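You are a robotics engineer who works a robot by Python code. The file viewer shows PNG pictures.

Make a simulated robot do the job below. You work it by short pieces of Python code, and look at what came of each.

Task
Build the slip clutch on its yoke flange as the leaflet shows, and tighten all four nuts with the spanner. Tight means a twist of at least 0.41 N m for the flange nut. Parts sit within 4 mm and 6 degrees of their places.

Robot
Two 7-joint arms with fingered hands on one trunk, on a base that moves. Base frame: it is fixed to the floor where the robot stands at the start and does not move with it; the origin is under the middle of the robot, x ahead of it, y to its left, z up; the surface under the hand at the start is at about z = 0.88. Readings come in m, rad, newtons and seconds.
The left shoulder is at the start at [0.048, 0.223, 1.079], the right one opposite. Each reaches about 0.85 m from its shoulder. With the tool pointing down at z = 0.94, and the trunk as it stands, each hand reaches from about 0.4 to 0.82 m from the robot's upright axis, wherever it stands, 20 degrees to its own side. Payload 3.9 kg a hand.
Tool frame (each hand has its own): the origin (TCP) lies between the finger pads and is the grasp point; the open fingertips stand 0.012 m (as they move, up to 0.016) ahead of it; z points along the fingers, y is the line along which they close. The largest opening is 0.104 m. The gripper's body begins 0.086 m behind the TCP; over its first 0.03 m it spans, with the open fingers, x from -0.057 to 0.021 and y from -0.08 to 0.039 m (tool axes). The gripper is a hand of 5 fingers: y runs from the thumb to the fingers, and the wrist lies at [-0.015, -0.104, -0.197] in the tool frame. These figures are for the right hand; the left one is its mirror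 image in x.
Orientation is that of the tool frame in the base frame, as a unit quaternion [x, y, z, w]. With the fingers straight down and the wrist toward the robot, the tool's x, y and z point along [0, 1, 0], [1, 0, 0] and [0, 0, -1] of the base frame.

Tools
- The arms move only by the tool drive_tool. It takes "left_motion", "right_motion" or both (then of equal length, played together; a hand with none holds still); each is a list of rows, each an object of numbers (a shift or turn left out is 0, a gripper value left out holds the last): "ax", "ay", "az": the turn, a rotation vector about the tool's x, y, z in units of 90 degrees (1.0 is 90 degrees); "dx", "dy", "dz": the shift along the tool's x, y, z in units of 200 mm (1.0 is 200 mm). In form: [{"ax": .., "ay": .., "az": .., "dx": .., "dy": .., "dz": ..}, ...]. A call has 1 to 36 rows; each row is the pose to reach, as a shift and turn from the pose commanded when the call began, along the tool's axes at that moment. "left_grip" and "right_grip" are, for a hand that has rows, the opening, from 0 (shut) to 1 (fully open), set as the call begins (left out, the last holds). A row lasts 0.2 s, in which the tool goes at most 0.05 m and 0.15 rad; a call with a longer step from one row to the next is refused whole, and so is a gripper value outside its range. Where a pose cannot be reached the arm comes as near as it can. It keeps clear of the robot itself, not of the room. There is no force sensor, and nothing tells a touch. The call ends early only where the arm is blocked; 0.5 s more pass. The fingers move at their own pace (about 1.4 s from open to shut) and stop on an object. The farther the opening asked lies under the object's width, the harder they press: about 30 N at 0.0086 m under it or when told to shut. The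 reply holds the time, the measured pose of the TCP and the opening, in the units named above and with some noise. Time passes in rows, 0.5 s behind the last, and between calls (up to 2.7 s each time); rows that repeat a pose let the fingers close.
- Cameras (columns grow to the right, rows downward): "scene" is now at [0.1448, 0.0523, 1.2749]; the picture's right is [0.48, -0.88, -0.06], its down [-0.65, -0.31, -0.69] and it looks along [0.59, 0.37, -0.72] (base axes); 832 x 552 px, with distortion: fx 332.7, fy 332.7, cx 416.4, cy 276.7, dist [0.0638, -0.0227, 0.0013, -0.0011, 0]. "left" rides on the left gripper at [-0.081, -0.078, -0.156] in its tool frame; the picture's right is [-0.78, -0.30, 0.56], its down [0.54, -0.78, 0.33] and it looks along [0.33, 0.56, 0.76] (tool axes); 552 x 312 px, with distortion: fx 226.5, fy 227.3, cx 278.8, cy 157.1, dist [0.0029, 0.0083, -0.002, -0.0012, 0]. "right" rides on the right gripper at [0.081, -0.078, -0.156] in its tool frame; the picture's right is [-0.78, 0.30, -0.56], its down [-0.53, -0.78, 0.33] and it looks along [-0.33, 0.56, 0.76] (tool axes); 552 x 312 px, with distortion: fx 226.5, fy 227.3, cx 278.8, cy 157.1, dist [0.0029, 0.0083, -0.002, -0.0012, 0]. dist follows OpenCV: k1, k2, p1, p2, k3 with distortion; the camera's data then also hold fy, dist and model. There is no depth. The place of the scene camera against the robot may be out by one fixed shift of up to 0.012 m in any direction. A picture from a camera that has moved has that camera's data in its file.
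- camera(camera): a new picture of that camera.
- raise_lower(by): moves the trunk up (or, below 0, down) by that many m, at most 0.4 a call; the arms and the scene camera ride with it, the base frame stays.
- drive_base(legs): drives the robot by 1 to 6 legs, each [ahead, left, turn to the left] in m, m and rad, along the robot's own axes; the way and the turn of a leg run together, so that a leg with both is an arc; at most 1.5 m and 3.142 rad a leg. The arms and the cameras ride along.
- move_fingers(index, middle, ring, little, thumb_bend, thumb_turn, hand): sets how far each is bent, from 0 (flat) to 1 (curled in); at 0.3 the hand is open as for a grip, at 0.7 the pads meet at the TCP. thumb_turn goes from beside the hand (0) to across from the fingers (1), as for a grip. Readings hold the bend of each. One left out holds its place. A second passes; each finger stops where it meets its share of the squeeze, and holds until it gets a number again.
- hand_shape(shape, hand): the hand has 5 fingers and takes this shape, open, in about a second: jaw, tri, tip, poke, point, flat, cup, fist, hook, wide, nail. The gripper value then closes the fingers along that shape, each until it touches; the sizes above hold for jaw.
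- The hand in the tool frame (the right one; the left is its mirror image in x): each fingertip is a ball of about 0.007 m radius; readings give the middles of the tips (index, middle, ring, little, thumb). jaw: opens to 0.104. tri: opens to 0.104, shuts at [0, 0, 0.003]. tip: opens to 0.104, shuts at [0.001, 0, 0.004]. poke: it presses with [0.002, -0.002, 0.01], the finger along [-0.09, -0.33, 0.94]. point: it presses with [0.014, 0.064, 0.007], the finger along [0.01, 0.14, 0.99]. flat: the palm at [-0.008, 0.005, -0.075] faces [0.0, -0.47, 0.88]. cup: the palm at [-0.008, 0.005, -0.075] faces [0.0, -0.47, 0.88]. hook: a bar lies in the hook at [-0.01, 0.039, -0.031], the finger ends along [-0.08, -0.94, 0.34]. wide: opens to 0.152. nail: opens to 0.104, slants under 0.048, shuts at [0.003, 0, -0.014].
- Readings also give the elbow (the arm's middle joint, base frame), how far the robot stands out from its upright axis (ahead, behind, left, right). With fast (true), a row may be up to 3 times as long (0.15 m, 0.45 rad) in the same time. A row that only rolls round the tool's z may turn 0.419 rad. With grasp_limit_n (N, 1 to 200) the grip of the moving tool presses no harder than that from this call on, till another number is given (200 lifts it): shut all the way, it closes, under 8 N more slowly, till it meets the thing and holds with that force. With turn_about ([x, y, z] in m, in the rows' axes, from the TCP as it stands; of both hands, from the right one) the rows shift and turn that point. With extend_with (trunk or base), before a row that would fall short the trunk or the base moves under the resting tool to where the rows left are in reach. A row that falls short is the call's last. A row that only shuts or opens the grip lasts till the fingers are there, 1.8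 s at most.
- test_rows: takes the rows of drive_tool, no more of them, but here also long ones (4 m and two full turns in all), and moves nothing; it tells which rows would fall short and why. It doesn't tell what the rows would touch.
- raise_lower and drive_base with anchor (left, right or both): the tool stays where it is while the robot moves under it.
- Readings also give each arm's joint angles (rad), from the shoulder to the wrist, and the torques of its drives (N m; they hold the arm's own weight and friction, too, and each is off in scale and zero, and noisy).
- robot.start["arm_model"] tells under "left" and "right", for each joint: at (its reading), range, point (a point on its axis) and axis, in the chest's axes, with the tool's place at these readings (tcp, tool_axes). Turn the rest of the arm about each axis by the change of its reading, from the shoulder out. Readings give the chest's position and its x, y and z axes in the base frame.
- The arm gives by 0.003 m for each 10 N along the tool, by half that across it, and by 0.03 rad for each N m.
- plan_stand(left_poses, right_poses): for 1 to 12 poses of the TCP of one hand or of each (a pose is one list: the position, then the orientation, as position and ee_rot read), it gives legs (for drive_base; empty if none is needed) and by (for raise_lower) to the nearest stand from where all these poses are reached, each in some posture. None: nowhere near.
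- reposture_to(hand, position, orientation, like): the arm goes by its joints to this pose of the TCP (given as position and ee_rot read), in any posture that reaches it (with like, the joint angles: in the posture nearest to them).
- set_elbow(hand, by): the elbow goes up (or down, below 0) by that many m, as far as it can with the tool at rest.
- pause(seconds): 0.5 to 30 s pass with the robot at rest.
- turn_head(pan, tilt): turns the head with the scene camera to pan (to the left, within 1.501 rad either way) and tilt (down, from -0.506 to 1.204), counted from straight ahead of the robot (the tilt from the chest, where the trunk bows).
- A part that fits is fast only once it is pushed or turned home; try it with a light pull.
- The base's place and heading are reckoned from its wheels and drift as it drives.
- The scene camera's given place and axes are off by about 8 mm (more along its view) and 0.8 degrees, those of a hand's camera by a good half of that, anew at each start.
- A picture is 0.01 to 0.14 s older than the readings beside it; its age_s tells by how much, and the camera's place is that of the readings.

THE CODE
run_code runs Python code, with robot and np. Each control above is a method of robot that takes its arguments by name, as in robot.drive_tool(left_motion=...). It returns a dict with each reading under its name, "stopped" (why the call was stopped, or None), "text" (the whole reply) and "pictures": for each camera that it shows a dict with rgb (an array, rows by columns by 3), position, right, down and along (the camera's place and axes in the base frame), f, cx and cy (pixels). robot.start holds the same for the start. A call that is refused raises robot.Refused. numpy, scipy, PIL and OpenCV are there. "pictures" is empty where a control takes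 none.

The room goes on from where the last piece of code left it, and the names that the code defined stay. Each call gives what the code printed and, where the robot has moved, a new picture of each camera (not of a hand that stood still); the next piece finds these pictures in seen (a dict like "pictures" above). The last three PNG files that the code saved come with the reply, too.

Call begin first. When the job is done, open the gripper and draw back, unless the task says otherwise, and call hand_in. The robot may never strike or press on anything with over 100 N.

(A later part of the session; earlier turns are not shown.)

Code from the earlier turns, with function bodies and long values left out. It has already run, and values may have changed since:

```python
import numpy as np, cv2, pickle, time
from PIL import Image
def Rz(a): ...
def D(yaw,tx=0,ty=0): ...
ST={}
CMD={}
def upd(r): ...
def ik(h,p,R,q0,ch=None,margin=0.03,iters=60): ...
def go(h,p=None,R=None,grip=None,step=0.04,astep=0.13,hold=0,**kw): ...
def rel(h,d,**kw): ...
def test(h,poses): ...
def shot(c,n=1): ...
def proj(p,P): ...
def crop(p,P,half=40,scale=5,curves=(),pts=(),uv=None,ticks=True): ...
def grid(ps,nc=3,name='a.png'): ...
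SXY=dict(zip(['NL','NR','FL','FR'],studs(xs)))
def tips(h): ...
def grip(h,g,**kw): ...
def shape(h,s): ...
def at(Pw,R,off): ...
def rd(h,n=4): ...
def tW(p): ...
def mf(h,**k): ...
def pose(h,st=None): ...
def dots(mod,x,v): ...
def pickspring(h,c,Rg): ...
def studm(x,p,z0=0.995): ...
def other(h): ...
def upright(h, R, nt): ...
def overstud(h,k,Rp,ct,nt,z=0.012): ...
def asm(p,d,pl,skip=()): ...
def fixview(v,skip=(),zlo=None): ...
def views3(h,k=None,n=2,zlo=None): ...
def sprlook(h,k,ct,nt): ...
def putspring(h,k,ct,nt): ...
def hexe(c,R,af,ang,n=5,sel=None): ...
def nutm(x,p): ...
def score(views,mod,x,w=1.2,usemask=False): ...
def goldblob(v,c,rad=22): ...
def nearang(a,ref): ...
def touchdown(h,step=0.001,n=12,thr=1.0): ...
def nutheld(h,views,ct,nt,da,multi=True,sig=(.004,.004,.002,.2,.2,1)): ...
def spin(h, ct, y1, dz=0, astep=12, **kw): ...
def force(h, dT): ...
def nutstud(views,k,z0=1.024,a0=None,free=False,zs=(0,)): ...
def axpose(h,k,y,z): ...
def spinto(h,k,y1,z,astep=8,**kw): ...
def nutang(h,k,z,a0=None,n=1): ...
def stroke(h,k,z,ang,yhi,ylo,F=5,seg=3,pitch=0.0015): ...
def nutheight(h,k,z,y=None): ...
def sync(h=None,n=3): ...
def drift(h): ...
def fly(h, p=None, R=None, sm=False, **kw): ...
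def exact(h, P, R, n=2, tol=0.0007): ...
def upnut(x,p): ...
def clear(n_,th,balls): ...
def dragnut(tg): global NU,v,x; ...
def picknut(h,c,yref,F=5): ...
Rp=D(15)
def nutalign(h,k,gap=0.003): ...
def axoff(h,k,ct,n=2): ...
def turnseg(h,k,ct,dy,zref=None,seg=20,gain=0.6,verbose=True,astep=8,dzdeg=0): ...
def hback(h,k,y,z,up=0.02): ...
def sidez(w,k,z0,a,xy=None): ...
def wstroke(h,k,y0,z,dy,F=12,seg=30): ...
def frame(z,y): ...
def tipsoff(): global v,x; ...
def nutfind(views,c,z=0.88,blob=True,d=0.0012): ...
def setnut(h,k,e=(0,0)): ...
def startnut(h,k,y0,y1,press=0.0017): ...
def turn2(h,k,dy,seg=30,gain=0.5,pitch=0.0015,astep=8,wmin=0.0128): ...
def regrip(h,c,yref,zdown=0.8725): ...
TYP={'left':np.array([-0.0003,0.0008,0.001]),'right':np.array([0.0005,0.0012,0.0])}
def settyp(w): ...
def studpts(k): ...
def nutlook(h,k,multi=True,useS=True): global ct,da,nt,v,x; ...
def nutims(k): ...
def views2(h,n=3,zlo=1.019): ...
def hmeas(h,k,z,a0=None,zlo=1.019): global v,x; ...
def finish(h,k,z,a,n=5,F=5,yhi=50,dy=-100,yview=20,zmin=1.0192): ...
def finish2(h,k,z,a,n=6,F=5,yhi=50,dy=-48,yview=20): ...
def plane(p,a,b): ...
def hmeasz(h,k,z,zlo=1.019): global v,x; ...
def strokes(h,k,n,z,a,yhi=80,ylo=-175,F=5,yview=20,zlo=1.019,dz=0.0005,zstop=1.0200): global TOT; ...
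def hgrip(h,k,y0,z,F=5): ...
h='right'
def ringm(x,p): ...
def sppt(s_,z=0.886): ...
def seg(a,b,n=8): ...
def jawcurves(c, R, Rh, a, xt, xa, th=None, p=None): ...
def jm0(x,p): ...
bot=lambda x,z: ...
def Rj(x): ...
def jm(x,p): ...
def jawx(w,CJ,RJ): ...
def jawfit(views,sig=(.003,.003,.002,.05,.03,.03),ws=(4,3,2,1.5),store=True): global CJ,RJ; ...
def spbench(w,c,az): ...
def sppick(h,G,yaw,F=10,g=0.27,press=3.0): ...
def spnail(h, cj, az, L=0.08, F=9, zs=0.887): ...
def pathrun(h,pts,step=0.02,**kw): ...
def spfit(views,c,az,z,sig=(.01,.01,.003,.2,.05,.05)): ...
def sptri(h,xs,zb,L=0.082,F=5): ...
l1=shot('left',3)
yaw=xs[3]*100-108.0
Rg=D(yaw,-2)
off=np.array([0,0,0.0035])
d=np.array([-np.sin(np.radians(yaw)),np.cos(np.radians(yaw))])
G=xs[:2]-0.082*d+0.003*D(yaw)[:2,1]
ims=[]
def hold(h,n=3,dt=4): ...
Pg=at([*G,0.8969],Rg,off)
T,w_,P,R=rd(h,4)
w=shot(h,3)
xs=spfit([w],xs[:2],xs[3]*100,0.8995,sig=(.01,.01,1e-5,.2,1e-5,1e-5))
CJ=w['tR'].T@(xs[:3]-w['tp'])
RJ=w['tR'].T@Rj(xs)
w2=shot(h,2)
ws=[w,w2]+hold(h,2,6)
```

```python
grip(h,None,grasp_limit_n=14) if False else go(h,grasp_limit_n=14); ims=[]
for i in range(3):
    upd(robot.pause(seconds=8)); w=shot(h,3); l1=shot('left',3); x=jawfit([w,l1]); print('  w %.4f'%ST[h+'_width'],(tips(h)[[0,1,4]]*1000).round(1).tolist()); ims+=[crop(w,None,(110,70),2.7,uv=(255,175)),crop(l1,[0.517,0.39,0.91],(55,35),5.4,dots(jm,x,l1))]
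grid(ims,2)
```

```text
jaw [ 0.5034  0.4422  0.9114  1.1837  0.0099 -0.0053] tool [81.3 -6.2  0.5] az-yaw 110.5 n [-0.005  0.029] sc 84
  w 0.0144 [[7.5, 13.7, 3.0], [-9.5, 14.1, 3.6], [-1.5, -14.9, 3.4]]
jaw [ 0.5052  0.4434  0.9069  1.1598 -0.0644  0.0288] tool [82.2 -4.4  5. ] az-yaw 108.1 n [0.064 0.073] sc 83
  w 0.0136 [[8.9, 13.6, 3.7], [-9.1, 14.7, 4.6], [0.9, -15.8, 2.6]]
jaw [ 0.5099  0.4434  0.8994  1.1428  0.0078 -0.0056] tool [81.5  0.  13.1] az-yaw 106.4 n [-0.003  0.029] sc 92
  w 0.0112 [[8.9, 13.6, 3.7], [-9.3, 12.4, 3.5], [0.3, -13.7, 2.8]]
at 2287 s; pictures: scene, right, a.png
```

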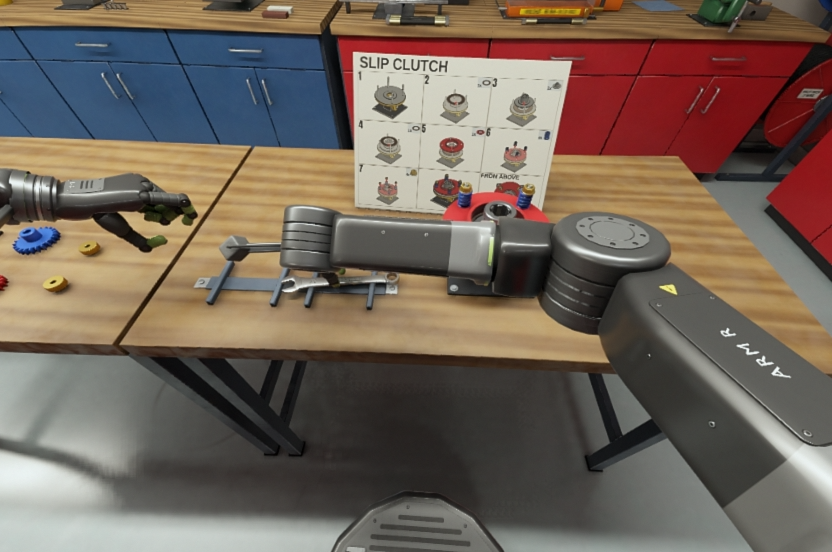

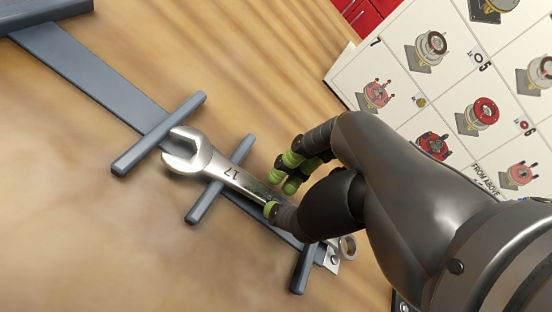

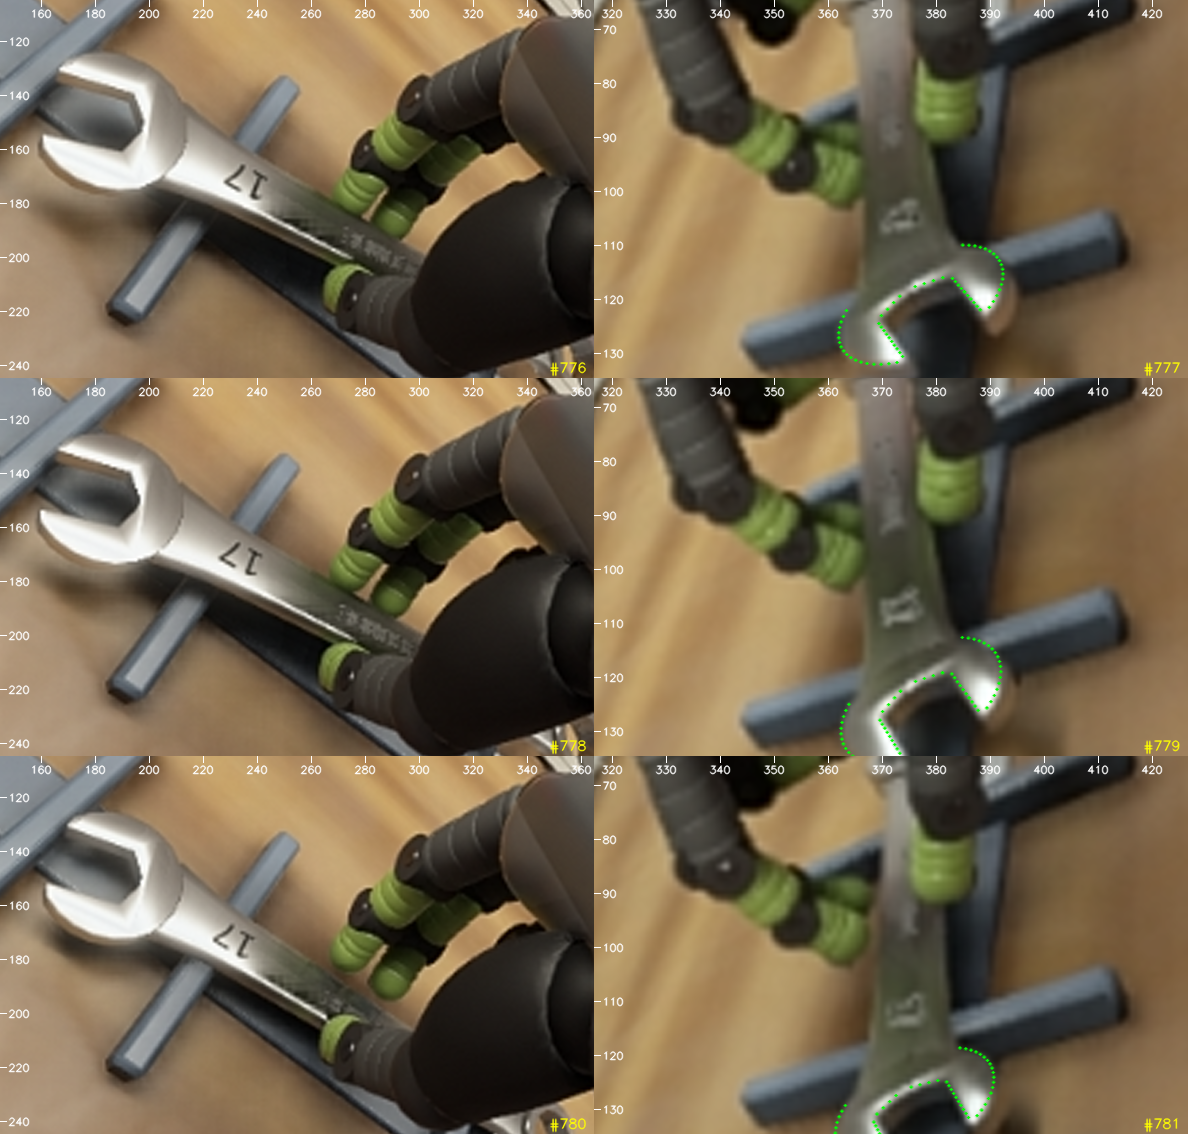

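```python
grip(h,0.3,hold=1); sync(h); fly(h,[0.50,0.33,1.05],D(0),step=0.02)
CAML=np.array([-0.081,-0.078,-0.156]); tgt=np.array([0.50,0.33,1.10]); best=[]
ca,cr,cd=np.array([0.33,0.56,0.76]),np.array([-0.78,-0.30,0.56]),np.array([0.54,-0.78,0.33])
for y in(-20,-35,-50,-65):
    for tx in(-30,-45,-60):
        R=D(y,tx); pc=np.array([0.50,0.58,1.10]); P=pc-R@CAML; d=R.T@(tgt-pc); u_=278+226*(d@cr)/(d@ca); v_=157+226*(d@cd)/(d@ca)
        print(y,tx,P.round(2),round(u_),round(v_),round(ik('left',P,R,ST['left_joint angles'])[1],3))
```

```text
-20 -30 [0.66 0.61 1.  ] -11448 10966 0.0
-20 -45 [0.68 0.6  1.04] 19964 -15087 0.0
-20 -60 [0.69 0.6  1.09] 18050 -11231 0.0
-35 -30 [0.67 0.56 1.  ] 929 -579 0.0
-35 -45 [0.68 0.55 1.04] 913 -376 0.0
-35 -60 [0.69 0.55 1.09] 979 -267 0.0
-50 -30 [0.66 0.52 1.  ] 537 -213 0.0
-50 -45 [0.67 0.51 1.04] 567 -109 0.0
-50 -60 [0.67 0.5  1.09] 616 -33 0.0
-65 -30 [0.63 0.48 1.  ] 400 -85 0.0
-65 -45 [0.64 0.46 1.04] 437 -8 0.0
-65 -60 [0.65 0.46 1.09] 479 54 0.0
at 2290 s; pictures: scene, right
```

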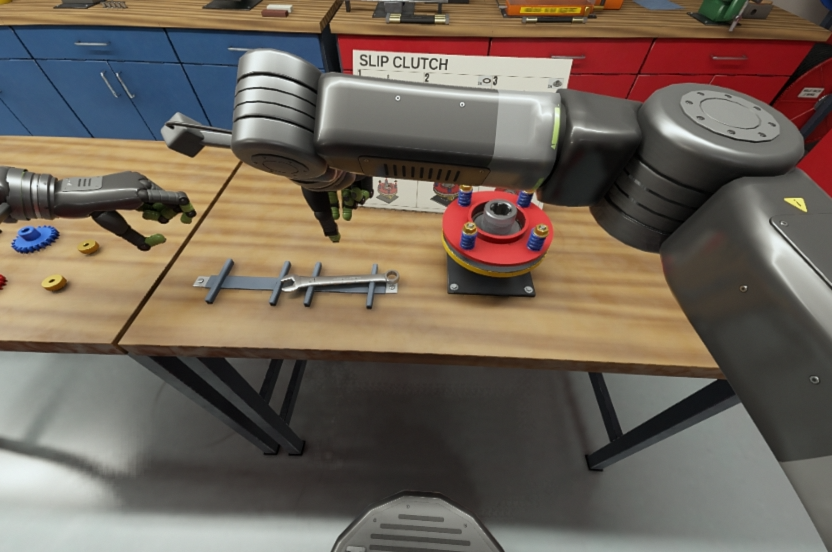

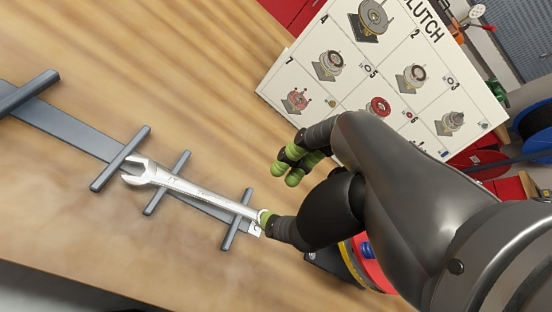

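```python
R=D(-82,-62); P=np.array([0.51,0.59,1.10])-R@CAML; print(P); fly('left',[0.58,0.56,1.08],D(-70,-45)); fly('left',P,R,step=0.02)
def side(w,h='right',x0=0.006,res=0.0003,yr=(-0.09,0.08),zr=(-0.14,0.025),label='',PR=None):
    P,R=PR or pose(h,w['st']); Z,Y=np.meshgrid(np.arange(zr[0],zr[1],res),np.arange(yr[0],yr[1],res),indexing='ij')
    Q=P+np.c_[np.full(Z.size,x0),Y.ravel(),Z.ravel()]@R.T; uv=proj(w,Q).reshape(*Z.shape,2).astype(np.float32)
    im=cv2.remap(w['rgb'],uv[...,0],uv[...,1],cv2.INTER_CUBIC); im=(255*(im/255.)**0.7).astype(np.uint8)
    for y in np.arange(np.ceil(yr[0]/0.02)*0.02,yr[1],0.02):
        for z in np.arange(np.ceil(zr[0]/0.02)*0.02,zr[1],0.02): cv2.drawMarker(im,(int((y-yr[0])/res),int((z-zr[0])/res)),(255,255,0),cv2.MARKER_CROSS,5,1)
        cv2.putText(im,'%d'%round(y*1000),(int((y-yr[0])/res)-10,12),0,0.4,(255,255,0),1,cv2.LINE_AA)
    for z in np.arange(np.ceil(zr[0]/0.02)*0.02,zr[1],0.02): cv2.putText(im,'%d'%round(z*1000),(2,int((z-zr[0])/res)+4),0,0.4,(255,255,0),1,cv2.LINE_AA)
    cv2.putText(im,label,(40,im.shape[0]-8),0,0.5,(0,255,255),1,cv2.LINE_AA); return im
ims=[]
def rec(label):
    w=shot('left',2); T=rd(h,2)[0]; print(label,(T*1000).round(0).astype(int).tolist(),np.round(ST['right_finger bends'],2) if 'right_finger bends' in ST else ''); ims.append(side(w,label=label))
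print([k_ for k_ in ST if 'right' in k_])
shape(h,'jaw'); grip(h,0.15,hold=1,grasp_limit_n=15); rec('jaw .15')
shape(h,'hook'); rec('hook open'); grip(h,0.5,hold=1); rec('hook .5'); grip(h,0.0,hold=1); rec('hook 0')
shape(h,'fist'); rec('fist'); shape(h,'nail'); grip(h,0.15,hold=1); rec('nail .15')
grid(ims,3)
```

```text
[0.6145 0.4286 1.0956]
WARN left off by (array([-2.156 , -5.8112,  1.4677]), array([-0.0345,  0.1754,  0.0081]))
['right_position', 'right_ee_rot', 'right_width', 'right_shape', 'right_bend', 'right_fingertips', 'right_joint angles', 'right_joint torques', 'right_elbow', "right joints allow a turn about the tool's z of", 'stopped in row 3 (right hand)']
jaw .15 [[6, 13, 3], [-11, 14, 3], [-27, 16, 0], [-42, 18, -12], [0, -13, 2]] 
hook open [[8, 35, -15], [-11, 39, -7], [-30, 33, -15], [-48, 26, -29], [49, 50, -43]] 
hook .5 [[7, 11, -32], [-10, 13, -28], [-28, 9, -33], [-46, 4, -45], [51, 48, -40]] 
hook 0 [[7, 2, -52], [-10, 3, -49], [-27, -1, -53], [-43, -2, -60], [43, 52, -43]] 
fist [[6, -6, -54], [-9, -8, -53], [-25, -10, -59], [-37, -9, -62], [21, 22, -20]] 
nail .15 [[4, 15, -14], [-9, -4, -47], [-25, -6, -55], [-35, -8, -62], [2, -16, -15]]
at 2307 s; pictures: scene, right, left, a.png
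```

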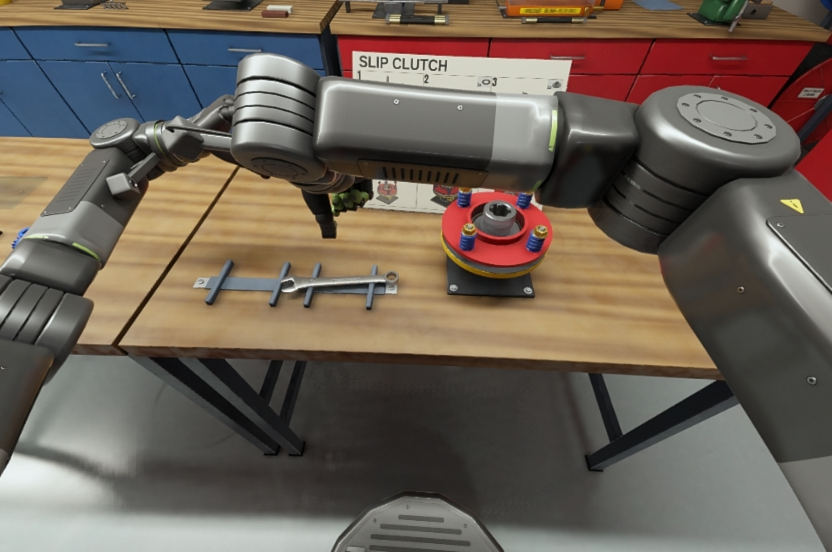

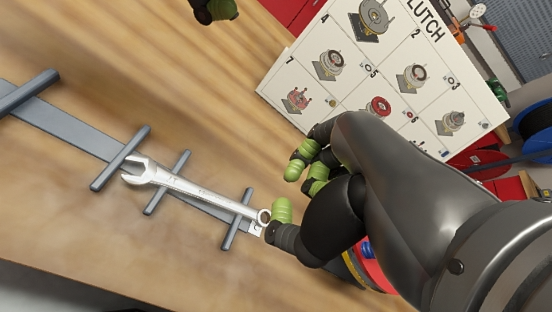

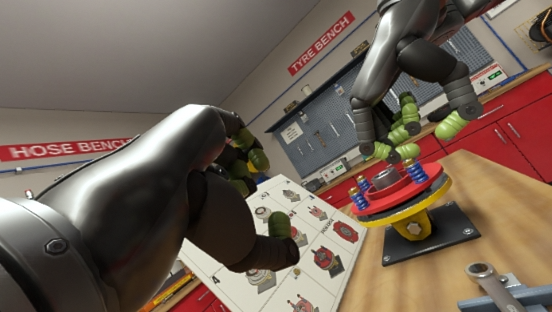

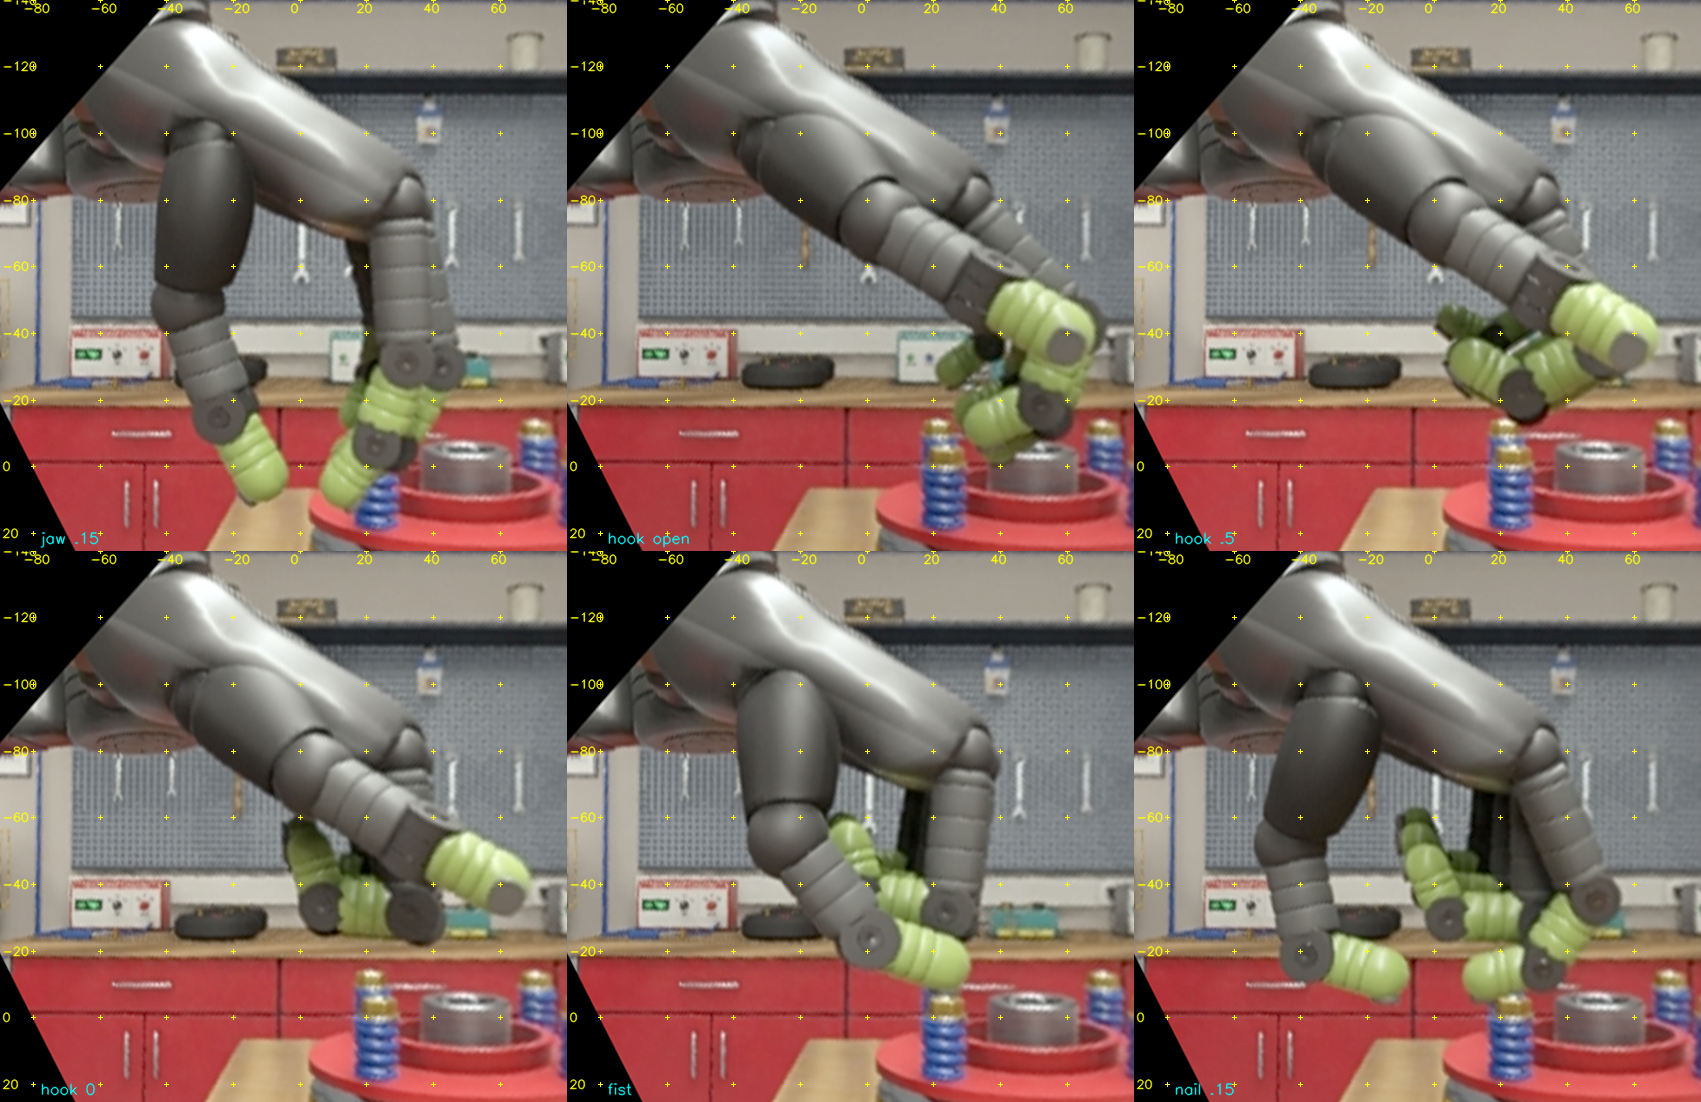

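```python
shape(h,'jaw'); grip(h,0.6,hold=1,grasp_limit_n=15); print(ST['right_bend']); ims=[]
def rec(label):
    w=shot('left',2); T=rd(h,3)[0]; print(label,(T*1000).round(0).astype(int).tolist(),np.round(ST['right_bend'],2)); ims.append(side(w,label=label,yr=(-0.07,0.08),zr=(-0.11,0.025)))
mf(h,thumb_bend=0.3,thumb_turn=1.0)
for b in(0.6,0.7,0.77,0.85):
    mf(h,index=b,middle=b,ring=b,little=b); rec('f %.2f'%b)
mf(h,index=0.35,middle=0.35,ring=0.35,little=0.35)
for b in(0.7,0.8,0.9,1.0):
    mf(h,thumb_bend=b); rec('t %.2f'%b)
grid(ims,4)
```

```text
[0.46, 0.46, 0.46, 0.45, 0.46, 1.0]
f 0.60 [[6, 20, 4], [-11, 21, 4], [-27, 21, 0], [-47, 38, -11], [-1, -59, 2]] [0.6  0.6  0.6  0.46 0.33 0.97]
f 0.70 [[6, 8, 3], [-11, 8, 4], [-27, 7, -1], [-47, 20, -9], [-1, -59, 2]] [0.69 0.69 0.7  0.58 0.33 0.97]
f 0.77 [[6, 1, 1], [-10, -4, -6], [-26, -5, -10], [-41, 7, -13], [-1, -59, 2]] [0.72 0.75 0.76 0.71 0.33 0.98]
f 0.85 [[5, -8, -7], [-10, -13, -20], [-25, -15, -25], [-35, -5, -19], [-1, -59, 2]] [0.77 0.82 0.83 0.76 0.3  0.98]
t 0.70 [[6, 53, 4], [-11, 46, 5], [-27, 46, 1], [-40, 46, -14], [0, -9, 3]] [0.35 0.4  0.4  0.42 0.72 1.  ]
t 0.80 [[6, 53, 4], [-11, 52, 4], [-26, 54, 0], [-43, 52, -16], [5, 10, -5]] [0.35 0.35 0.35 0.36 0.82 1.  ]
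t 0.90 [[6, 53, 4], [-11, 52, 4], [-26, 54, 0], [-44, 53, -17], [11, 19, -12]] [0.35 0.35 0.35 0.35 1.   0.76]
t 1.00 [[6, 53, 4], [-11, 52, 4], [-26, 54, 0], [-44, 53, -17], [19, 25, -16]] [0.35 0.35 0.35 0.35 1.   0.63]
at 2322 s; pictures: scene, right
```

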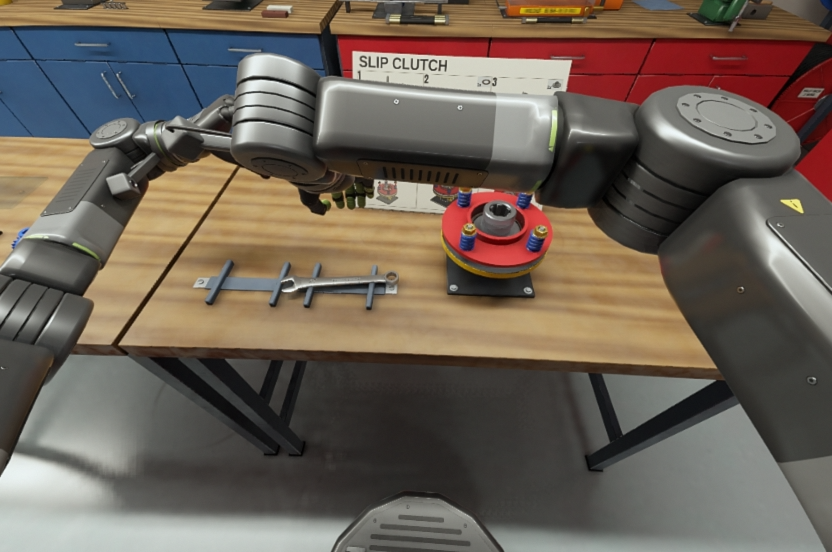

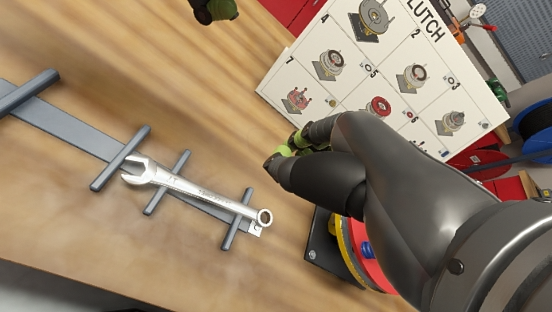

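```python
grid(ims,4)
```

```text
at 2322 s; pictures: none, as the robot has not moved
```

View /tmp/none.png

```text
The path /tmp/none.png does not exist. Please provide a valid path.
```

```python
import os; print(len(ims),os.getcwd(),os.path.getsize('a.png')); grid(ims,4,'prof.png'); print(Image.open('prof.png').size)
```

```text
8 /workdir/runs/start0 2105212
(2004, 902)
at 2322 s; pictures: none, as the robot has not moved
```

View /workdir/runs/start0/prof.png

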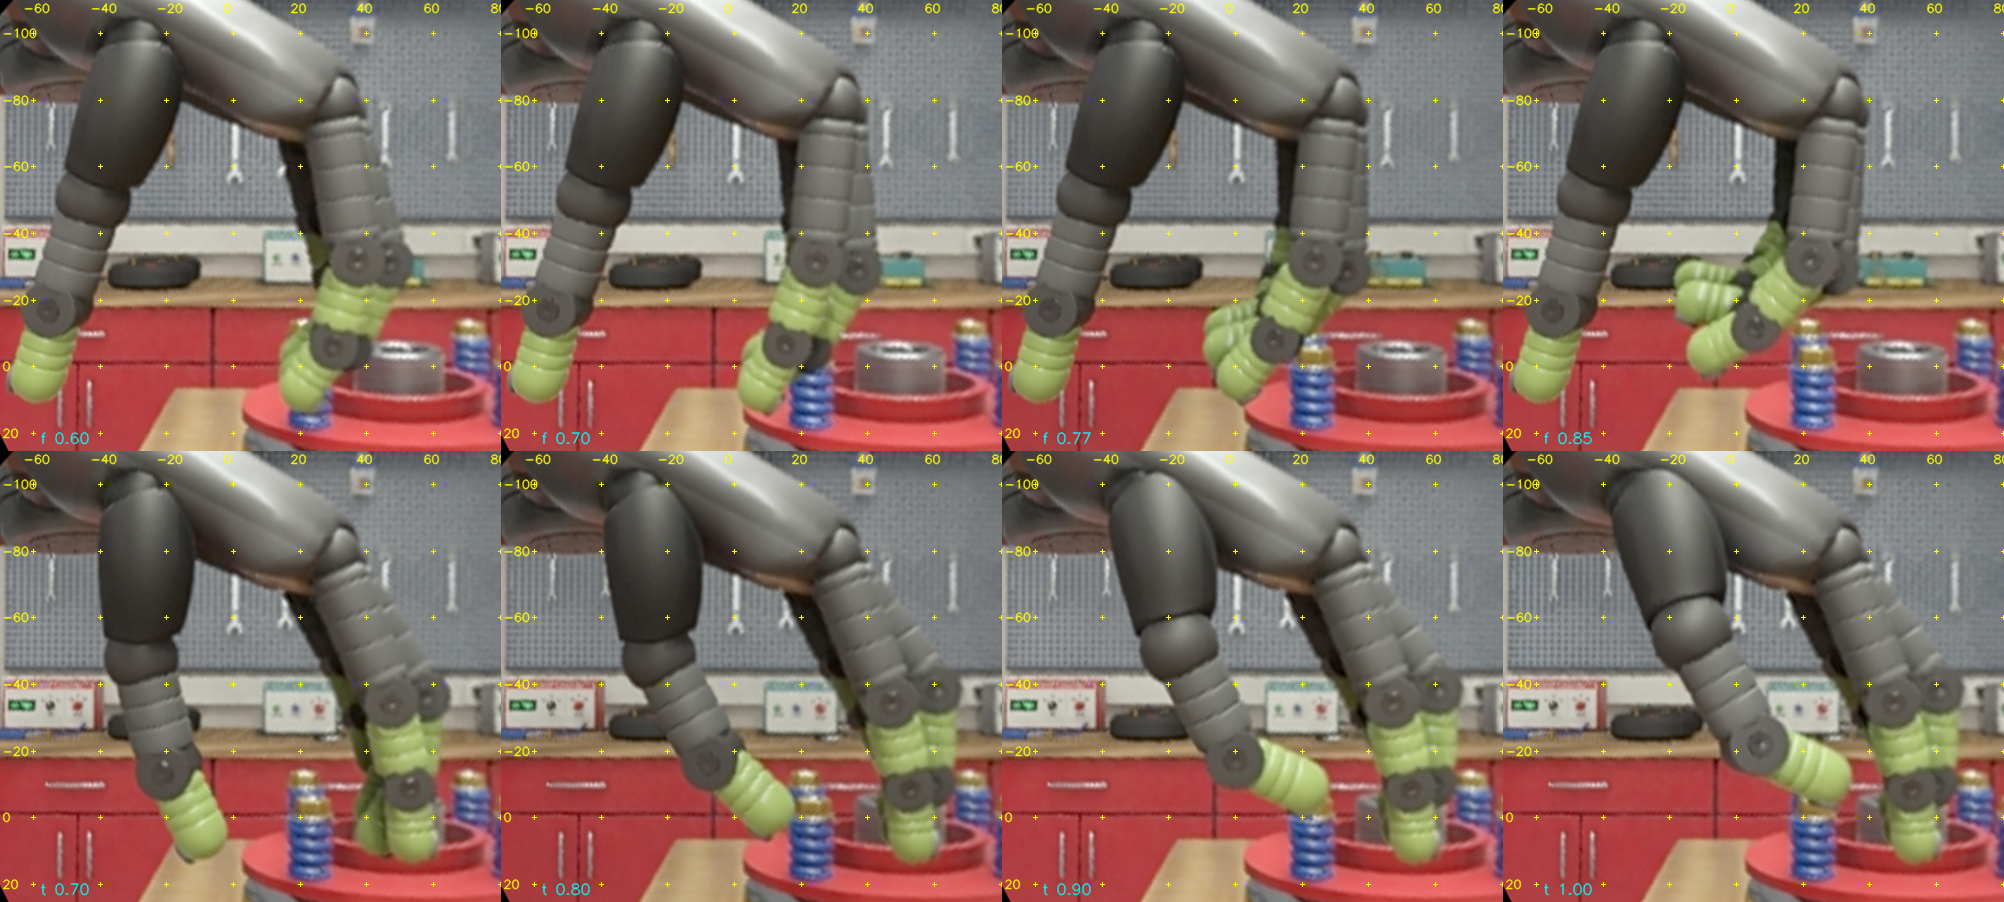

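```python
shape(h,'jaw'); grip(h,0.8,hold=1); shape(h,'hook'); ims=[]
def rec(label):
    w=shot('left',2); T=rd(h,3)[0]; print(label,(T*1000).round(0).astype(int).tolist(),np.round(ST['right_bend'],2),ST['right_width']); ims.append(side(w,label=label,res=0.00025,yr=(-0.025,0.08),zr=(-0.095,0.01)))
for g in(1.0,0.7,0.5,0.3,0.15,0.0):
    grip(h,g,hold=1,grasp_limit_n=15); mf(h,thumb_bend=0.3,thumb_turn=1.0); upd(robot.pause(seconds=0.8)); rec('hook %.2f'%g)
grid(ims,3)
```

```text
hook 1.00 [[9, 34, -16], [-10, 37, -10], [-29, 31, -16], [-47, 21, -31], [81, -33, -24]] [0.59 0.52 0.58 0.67 0.32 0.38] 0.0829
hook 0.70 [[8, 18, -25], [-10, 20, -21], [-28, 16, -25], [-45, 10, -38], [78, -28, -22]] [0.75 0.73 0.74 0.77 0.32 0.39] 0.069
hook 0.50 [[7, 11, -34], [-10, 13, -28], [-28, 9, -34], [-44, 4, -46], [79, -28, -24]] [0.81 0.79 0.79 0.82 0.33 0.37] 0.0693
hook 0.30 [[7, 8, -41], [-10, 8, -37], [-27, 4, -43], [-45, 0, -52], [82, -32, -26]] [0.86 0.84 0.85 0.87 0.32 0.35] 0.0715
hook 0.15 [[7, 3, -48], [-10, 3, -46], [-27, 0, -50], [-44, -2, -57], [80, -29, -24]] [0.92 0.9  0.9  0.92 0.32 0.37] 0.0685
hook 0.00 [[7, 4, -56], [-10, 4, -54], [-27, 1, -54], [-45, -2, -61], [83, -34, -26]] [0.97 0.97 0.94 0.94 0.33 0.37] 0.0731
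at 2347 s; pictures: scene, right, a.png
```

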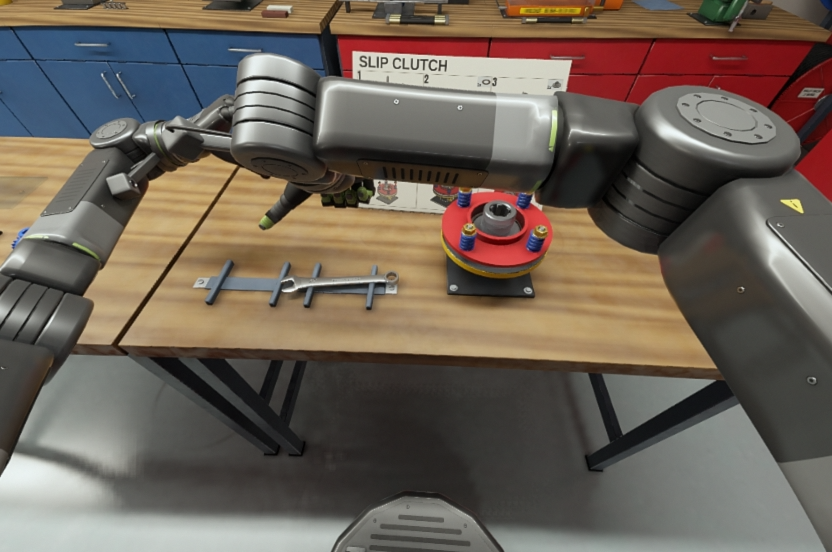

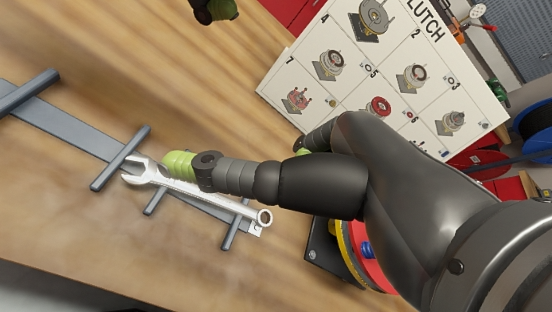

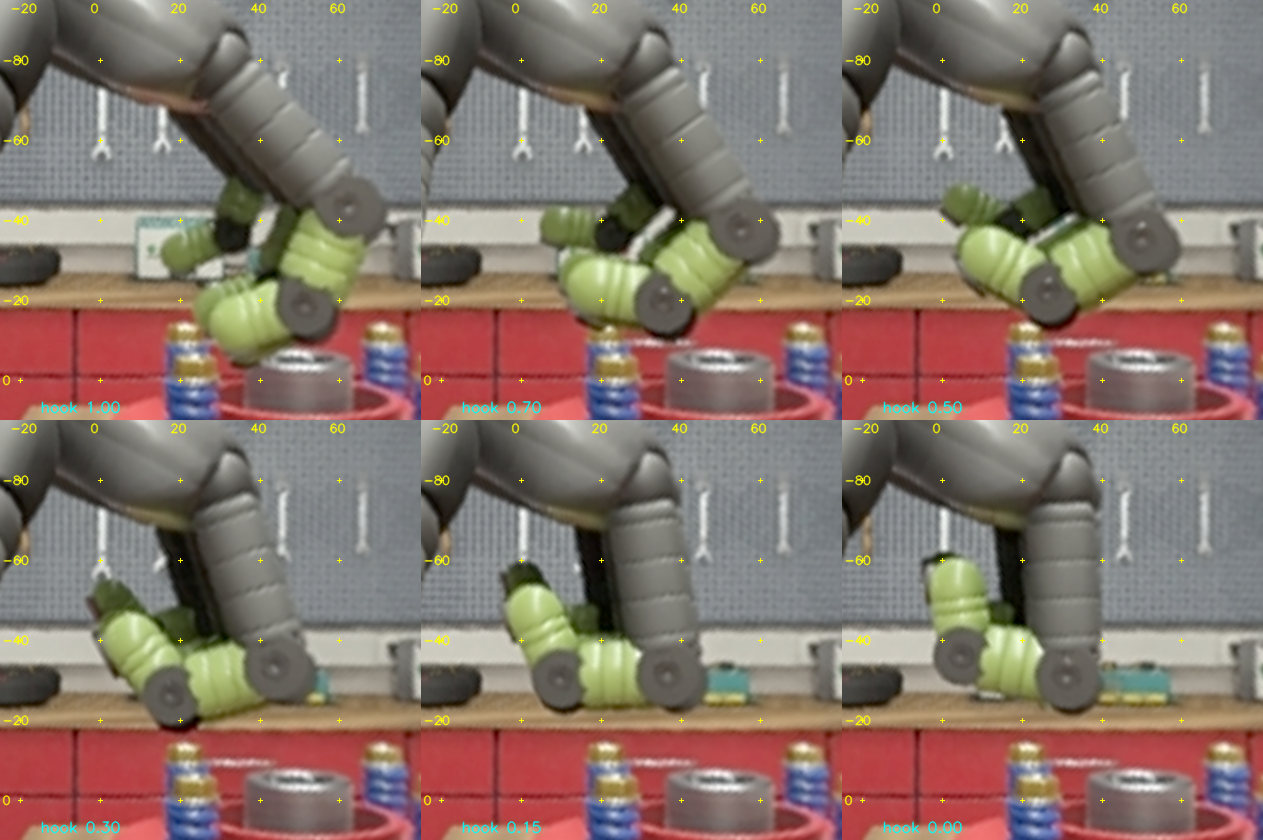

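```python
fly('left',[0.58,0.58,1.10],D(-70,-45)); fly('left',[0.52,0.68,1.06],D(-40,-25))
shape(h,'jaw'); shape(h,'tri'); grip(h,0.28,hold=1,grasp_limit_n=7)
fly(h,[0.517,0.362,0.93],D(6,-2),step=0.02); w=shot(h,3); xs=spfit([w],[0.5099,0.4434],114.3,0.8995,sig=(.01,.01,1e-5,.2,1e-5,1e-5))
def edgepick(h,xs,zb,L=0.082):
    global CJ,RJ
    yaw=xs[3]*100-108.0; Rg=D(yaw,-2); off=np.array([0,0,0.0035]); d=np.array([-np.sin(np.radians(yaw)),np.cos(np.radians(yaw))]); G=xs[:2]-L*d+0.003*D(yaw)[:2,1]
    grip(h,0.28,grasp_limit_n=7); Pg=at([*G,zb],Rg,off); fly(h,Pg+[0,0,0.014],Rg,step=0.01); go(h,Pg,Rg,step=0.004)
    for i in range(5):
        sync(h,2); e=(Pg-CMD[h][0])*1000
        if abs(e[2])<0.6 and np.linalg.norm(e[:2])<2 or i==4: break
        go(h,Pg,Rg,step=0.004)
    grip(h,0.125,grasp_limit_n=7,hold=3); T,w_,P,R=rd(h,3); print(e.round(1),(P+T@R.T)[[0,1,4],2].round(4),w_)
    w=shot(h,3); x=spfit([w],xs[:2],xs[3]*100,xs[2],sig=(.01,.01,1e-5,.2,1e-5,1e-5)); CJ=w['tR'].T@(x[:3]-w['tp']); RJ=w['tR'].T@Rj(x); print(CJ*1000); return w
print(test(h,[(np.array([0.517,0.36,1.07]),D(5)),(np.array([0.646,0.083,1.07]),D(0.6)),(np.array([0.646,0.083,1.035]),D(0.6))])[:100])
w=edgepick(h,xs,0.8956); grid([crop(w,None,(110,70),3,uv=(255,175))])
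```

```text
spanner [ 0.5102  0.4443  0.8995  1.1304  0.     -0.    ] sc 47
every row is in reach
right fingertips at the last pose, as now bent (base frame): [[0.608, 0.276, 1
[ 2.  -0.3  0.5] [0.895  0.8948 0.8958] 0.019
spanner [ 0.5105  0.4449  0.8995  1.1324 -0.      0.    ] sc 52
[82.3176 -1.2137 -0.7992]
at 2361 s; pictures: scene, right, left, a.png
```

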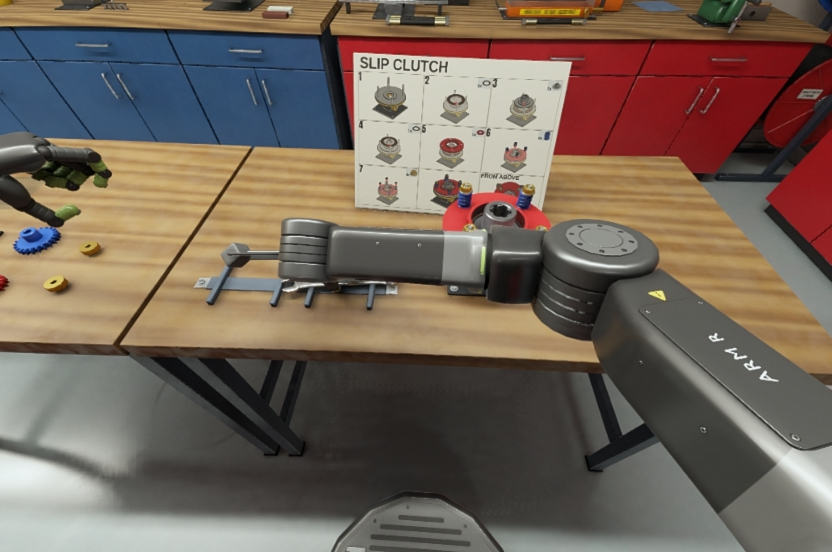

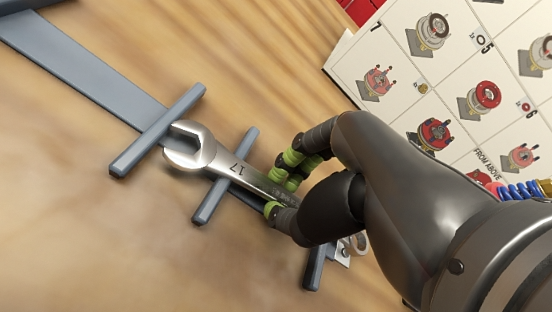

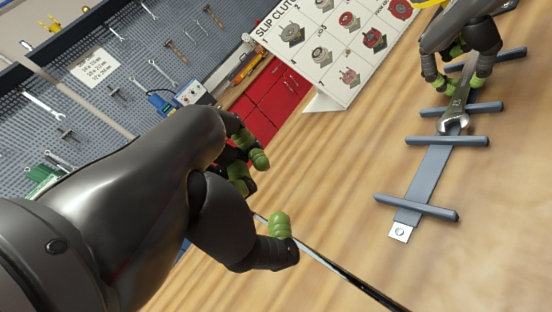

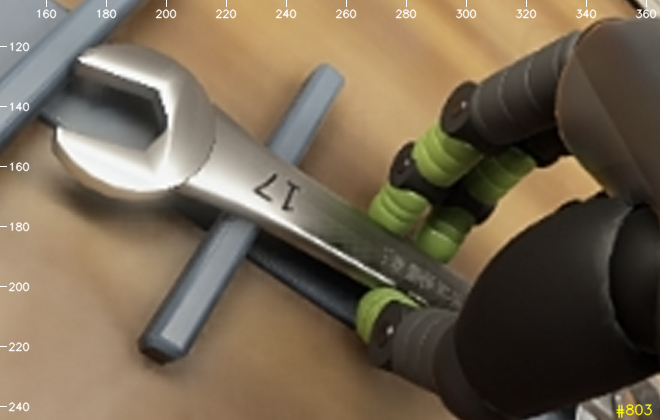

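```python
T,w_,P,R=rd(h,2); print(w_,(T[[0,1,4]]*1000).round(1).tolist()); ims=[]
assert 0.0125<w_<0.0165
rel(h,[0,0,0.016],step=0.005); w=shot(h,1); x=jawfit([w]); print(ST['right_width']); ims.append(crop(w,None,(130,85),2.3,uv=(260,180)))
assert x[2]>0.906
Rp=D(0.6,-2); SM=(np.array(SXY['FL'])+SXY['FR'])/2
pathrun(h,[([0.517,0.36,1.02],Rp),([0.53,0.335,1.065],Rp),([0.63,0.12,1.065],Rp),([0.6465,0.083,1.05],Rp),([0.6465,0.083,1.043],Rp)],step=0.025)
w=shot(h,2); print(fixview(w,zlo=1.019)); x=jawfit([w]); T=tW(w); g0=(T[0]+T[1])/4+T[4]/2; ax=x[:3]+0.003*np.array([1,0,0]); dirv=(ax-g0)/np.linalg.norm(ax-g0)
eu=[g0[0]+dirv[0]/dirv[1]*(SXY[k_][1]-g0[1])-SXY[k_][0] for k_ in('FL','FR')]; print('axis off at FL,FR',np.round(eu,4),'g0',g0,'w',ST['right_width']); ims.append(crop(w,None,(130,85),2.3,dots(jm,x,w),uv=(260,180)))
if max(np.abs(eu))<0.008:
    dy=np.degrees((eu[0]-eu[1])/0.111); p0,R0=CMD[h]; go(h,p0+[-np.mean(eu),0,0],Rz(dy)@R0); dz=pose(h)[0][2]-1.0345; rel(h,[0,0,-dz],step=0.004)
    w=shot(h,1); ims.append(crop(w,None,(130,85),2.3,uv=(260,180))); print(pose(h)[0],ST['right_width']); s=shot('scene',1); ims.append(crop(s,[*SM,1.03],(65,42),4.6))
grid(ims,2)
```

```text
0.019 [[8.6, 14.3, 3.9], [-9.1, 14.5, 3.9], [1.0, -15.4, 1.8]]
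Traceback (most recent call last):
  File "code186", line 2, in <module>
    assert 0.0125<w_<0.0165
           ^^^^^^^^^^^^^^^^
AssertionError
at 2361 s; pictures: none, as the robot has not moved
```

```python
def gap(h): T=tips(h); return (T[0,1]+T[1,1])/2-T[4,1]
grip(h,0.115,grasp_limit_n=7,hold=2); print(ST['right_width'],gap(h)); ims=[]
rel(h,[0,0,0.016],step=0.005); w=shot(h,1); x=jawfit([w]); print(ST['right_width'],gap(h)); ims.append(crop(w,None,(130,85),2.3,uv=(260,180))); grid(ims)
assert x[2]>0.907 and abs(x[4])<0.12 and abs(x[5])<0.2 and gap(h)>0.0275
Rp=D(0.6,-2); SM=(np.array(SXY['FL'])+SXY['FR'])/2
pathrun(h,[([0.517,0.36,1.02],Rp),([0.53,0.335,1.065],Rp),([0.63,0.12,1.065],Rp),([0.6465,0.083,1.05],Rp),([0.6465,0.083,1.043],Rp)],step=0.025)
w=shot(h,2); print(fixview(w,zlo=1.019))
if np.linalg.norm(w['fix']-TYP[h])>0.003: settyp(w)
x=jawfit([w]); T=tW(w); g0=(T[0]+T[1])/4+T[4]/2; ax=x[:3]+0.003*np.array([1,0,0]); dirv=(ax-g0)/np.linalg.norm(ax-g0)
eu=[g0[0]+dirv[0]/dirv[1]*(SXY[k_][1]-g0[1])-SXY[k_][0] for k_ in('FL','FR')]; print('axis off at FL,FR',np.round(eu,4),'g0',g0,'w',ST['right_width']); ims.append(crop(w,None,(130,85),2.3,dots(jm,x,w),uv=(260,180)))
if max(np.abs(eu))<0.008:
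    dy=np.degrees((eu[0]-eu[1])/0.111); p0,R0=CMD[h]; go(h,p0+[-np.mean(eu),0,0],Rz(dy)@R0); dz=pose(h)[0][2]-1.0345; rel(h,[0,0,-dz],step=0.004)
    w=shot(h,1); ims.append(crop(w,None,(130,85),2.3,uv=(260,180))); print(pose(h)[0],ST['right_width']); s=shot('scene',1); ims.append(crop(s,[*SM,1.03],(65,42),4.6))
grid(ims,2)
```

```text
0.0158 0.0296
jaw [ 0.5112  0.4441  0.9146  1.1193 -0.0403 -0.0078] tool [80.8 -1.8  1.8] az-yaw 107.3 n [0.047 0.037] sc 46
0.0153 0.028900000000000002
[-0.7 -0.7  1.7]
jaw [ 0.6469  0.1661  1.0432  1.0966  0.0059 -0.0139] tool [80.6 -2.3  0.4] az-yaw 108.8 n [-0.007  0.014] sc 44
axis off at FL,FR [0.0037 0.0018] g0 [0.6493 0.0841 1.0425] w 0.0135
[0.6479 0.0837 1.0348] 0.0144
at 2369 s; pictures: scene, right, a.png
```

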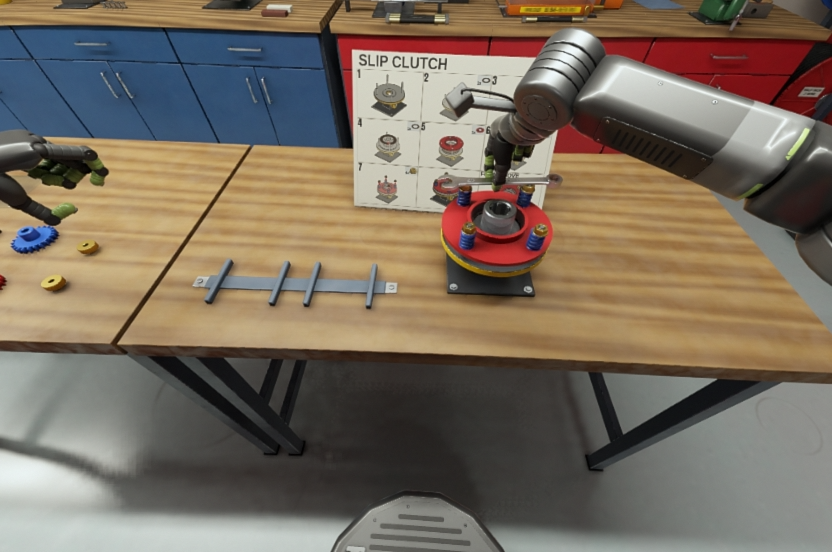

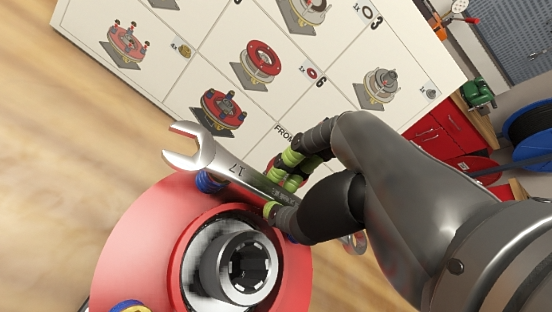

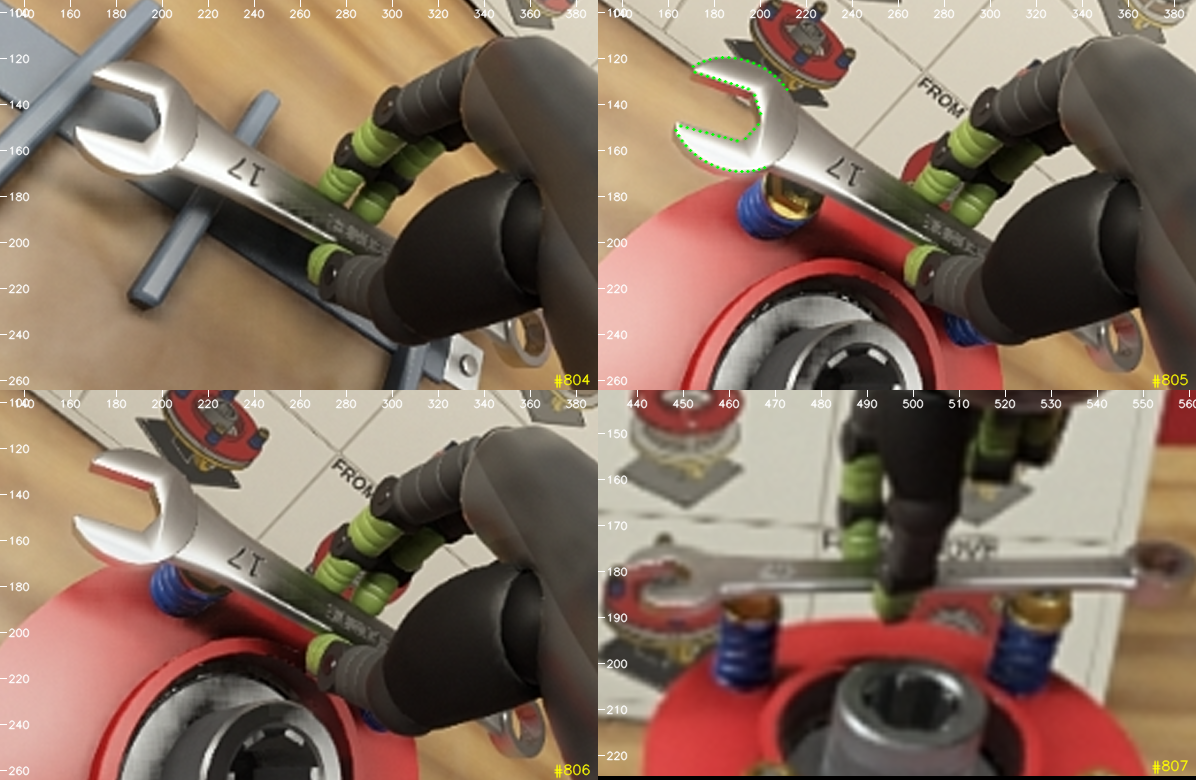

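```python
def axischeck():
    w=shot(h,3); fixview(w,zlo=1.019)
    if np.linalg.norm(w['fix']-TYP[h])>0.003: settyp(w)
    s=shot('scene',3); fixview(s,zlo=1.019)
    x=jawfit([w,s]); T=tW(w); g0=(T[0]+T[1])/4+T[4]/2; ax=x[:3]+0.003*np.array([1,0,0]); dirv=(ax-g0)/np.linalg.norm(ax-g0)
    eu=[g0[0]+dirv[0]/dirv[1]*(SXY[k_][1]-g0[1])-SXY[k_][0] for k_ in('FL','FR')]; print('axis off at FL,FR',np.round(eu,4),'g0',g0,w['fix']); return np.array(eu),w,s,x
eu,w,s,x=axischeck()
rel(h,[-np.clip(np.mean(eu),-0.003,0.003),0,-0.002]); eu,w,s,x=axischeck()
if max(abs(eu))<0.004:
    grip(h,0.26,hold=2); sync(h); rel(h,[0,0,0.03],step=0.008)
w2=shot(h,3); s2=shot('scene',3)
grid([crop(w,None,(130,85),2.3,dots(jm,x,w),uv=(260,180)),crop(s,[*SM,1.03],(65,42),4.6),crop(w2,None,(130,85),2.3,uv=(250,190)),crop(s2,[*SM,1.03],(65,42),4.6)],2)
```

```text
jaw [ 0.641   0.166   1.0343  1.1107 -0.0196 -0.0111] tool [82.1 -4.8 -1.2] az-yaw 109.4 n [0.015 0.023] sc 78
axis off at FL,FR [-0.0004  0.0039] g0 [0.648  0.0843 1.0316] [-0.0004 -0.0004  0.0011]
jaw [ 0.6396  0.1656  1.0345  1.11   -0.0215 -0.0185] tool [81.6 -4.5 -0. ] az-yaw 109.3 n [0.019 0.019] sc 75
axis off at FL,FR [-0.0016  0.0037] g0 [0.6473 0.084  1.0313] [ 0.0006 -0.0007 -0.0004]
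at 2373 s; pictures: scene, right, a.png
```

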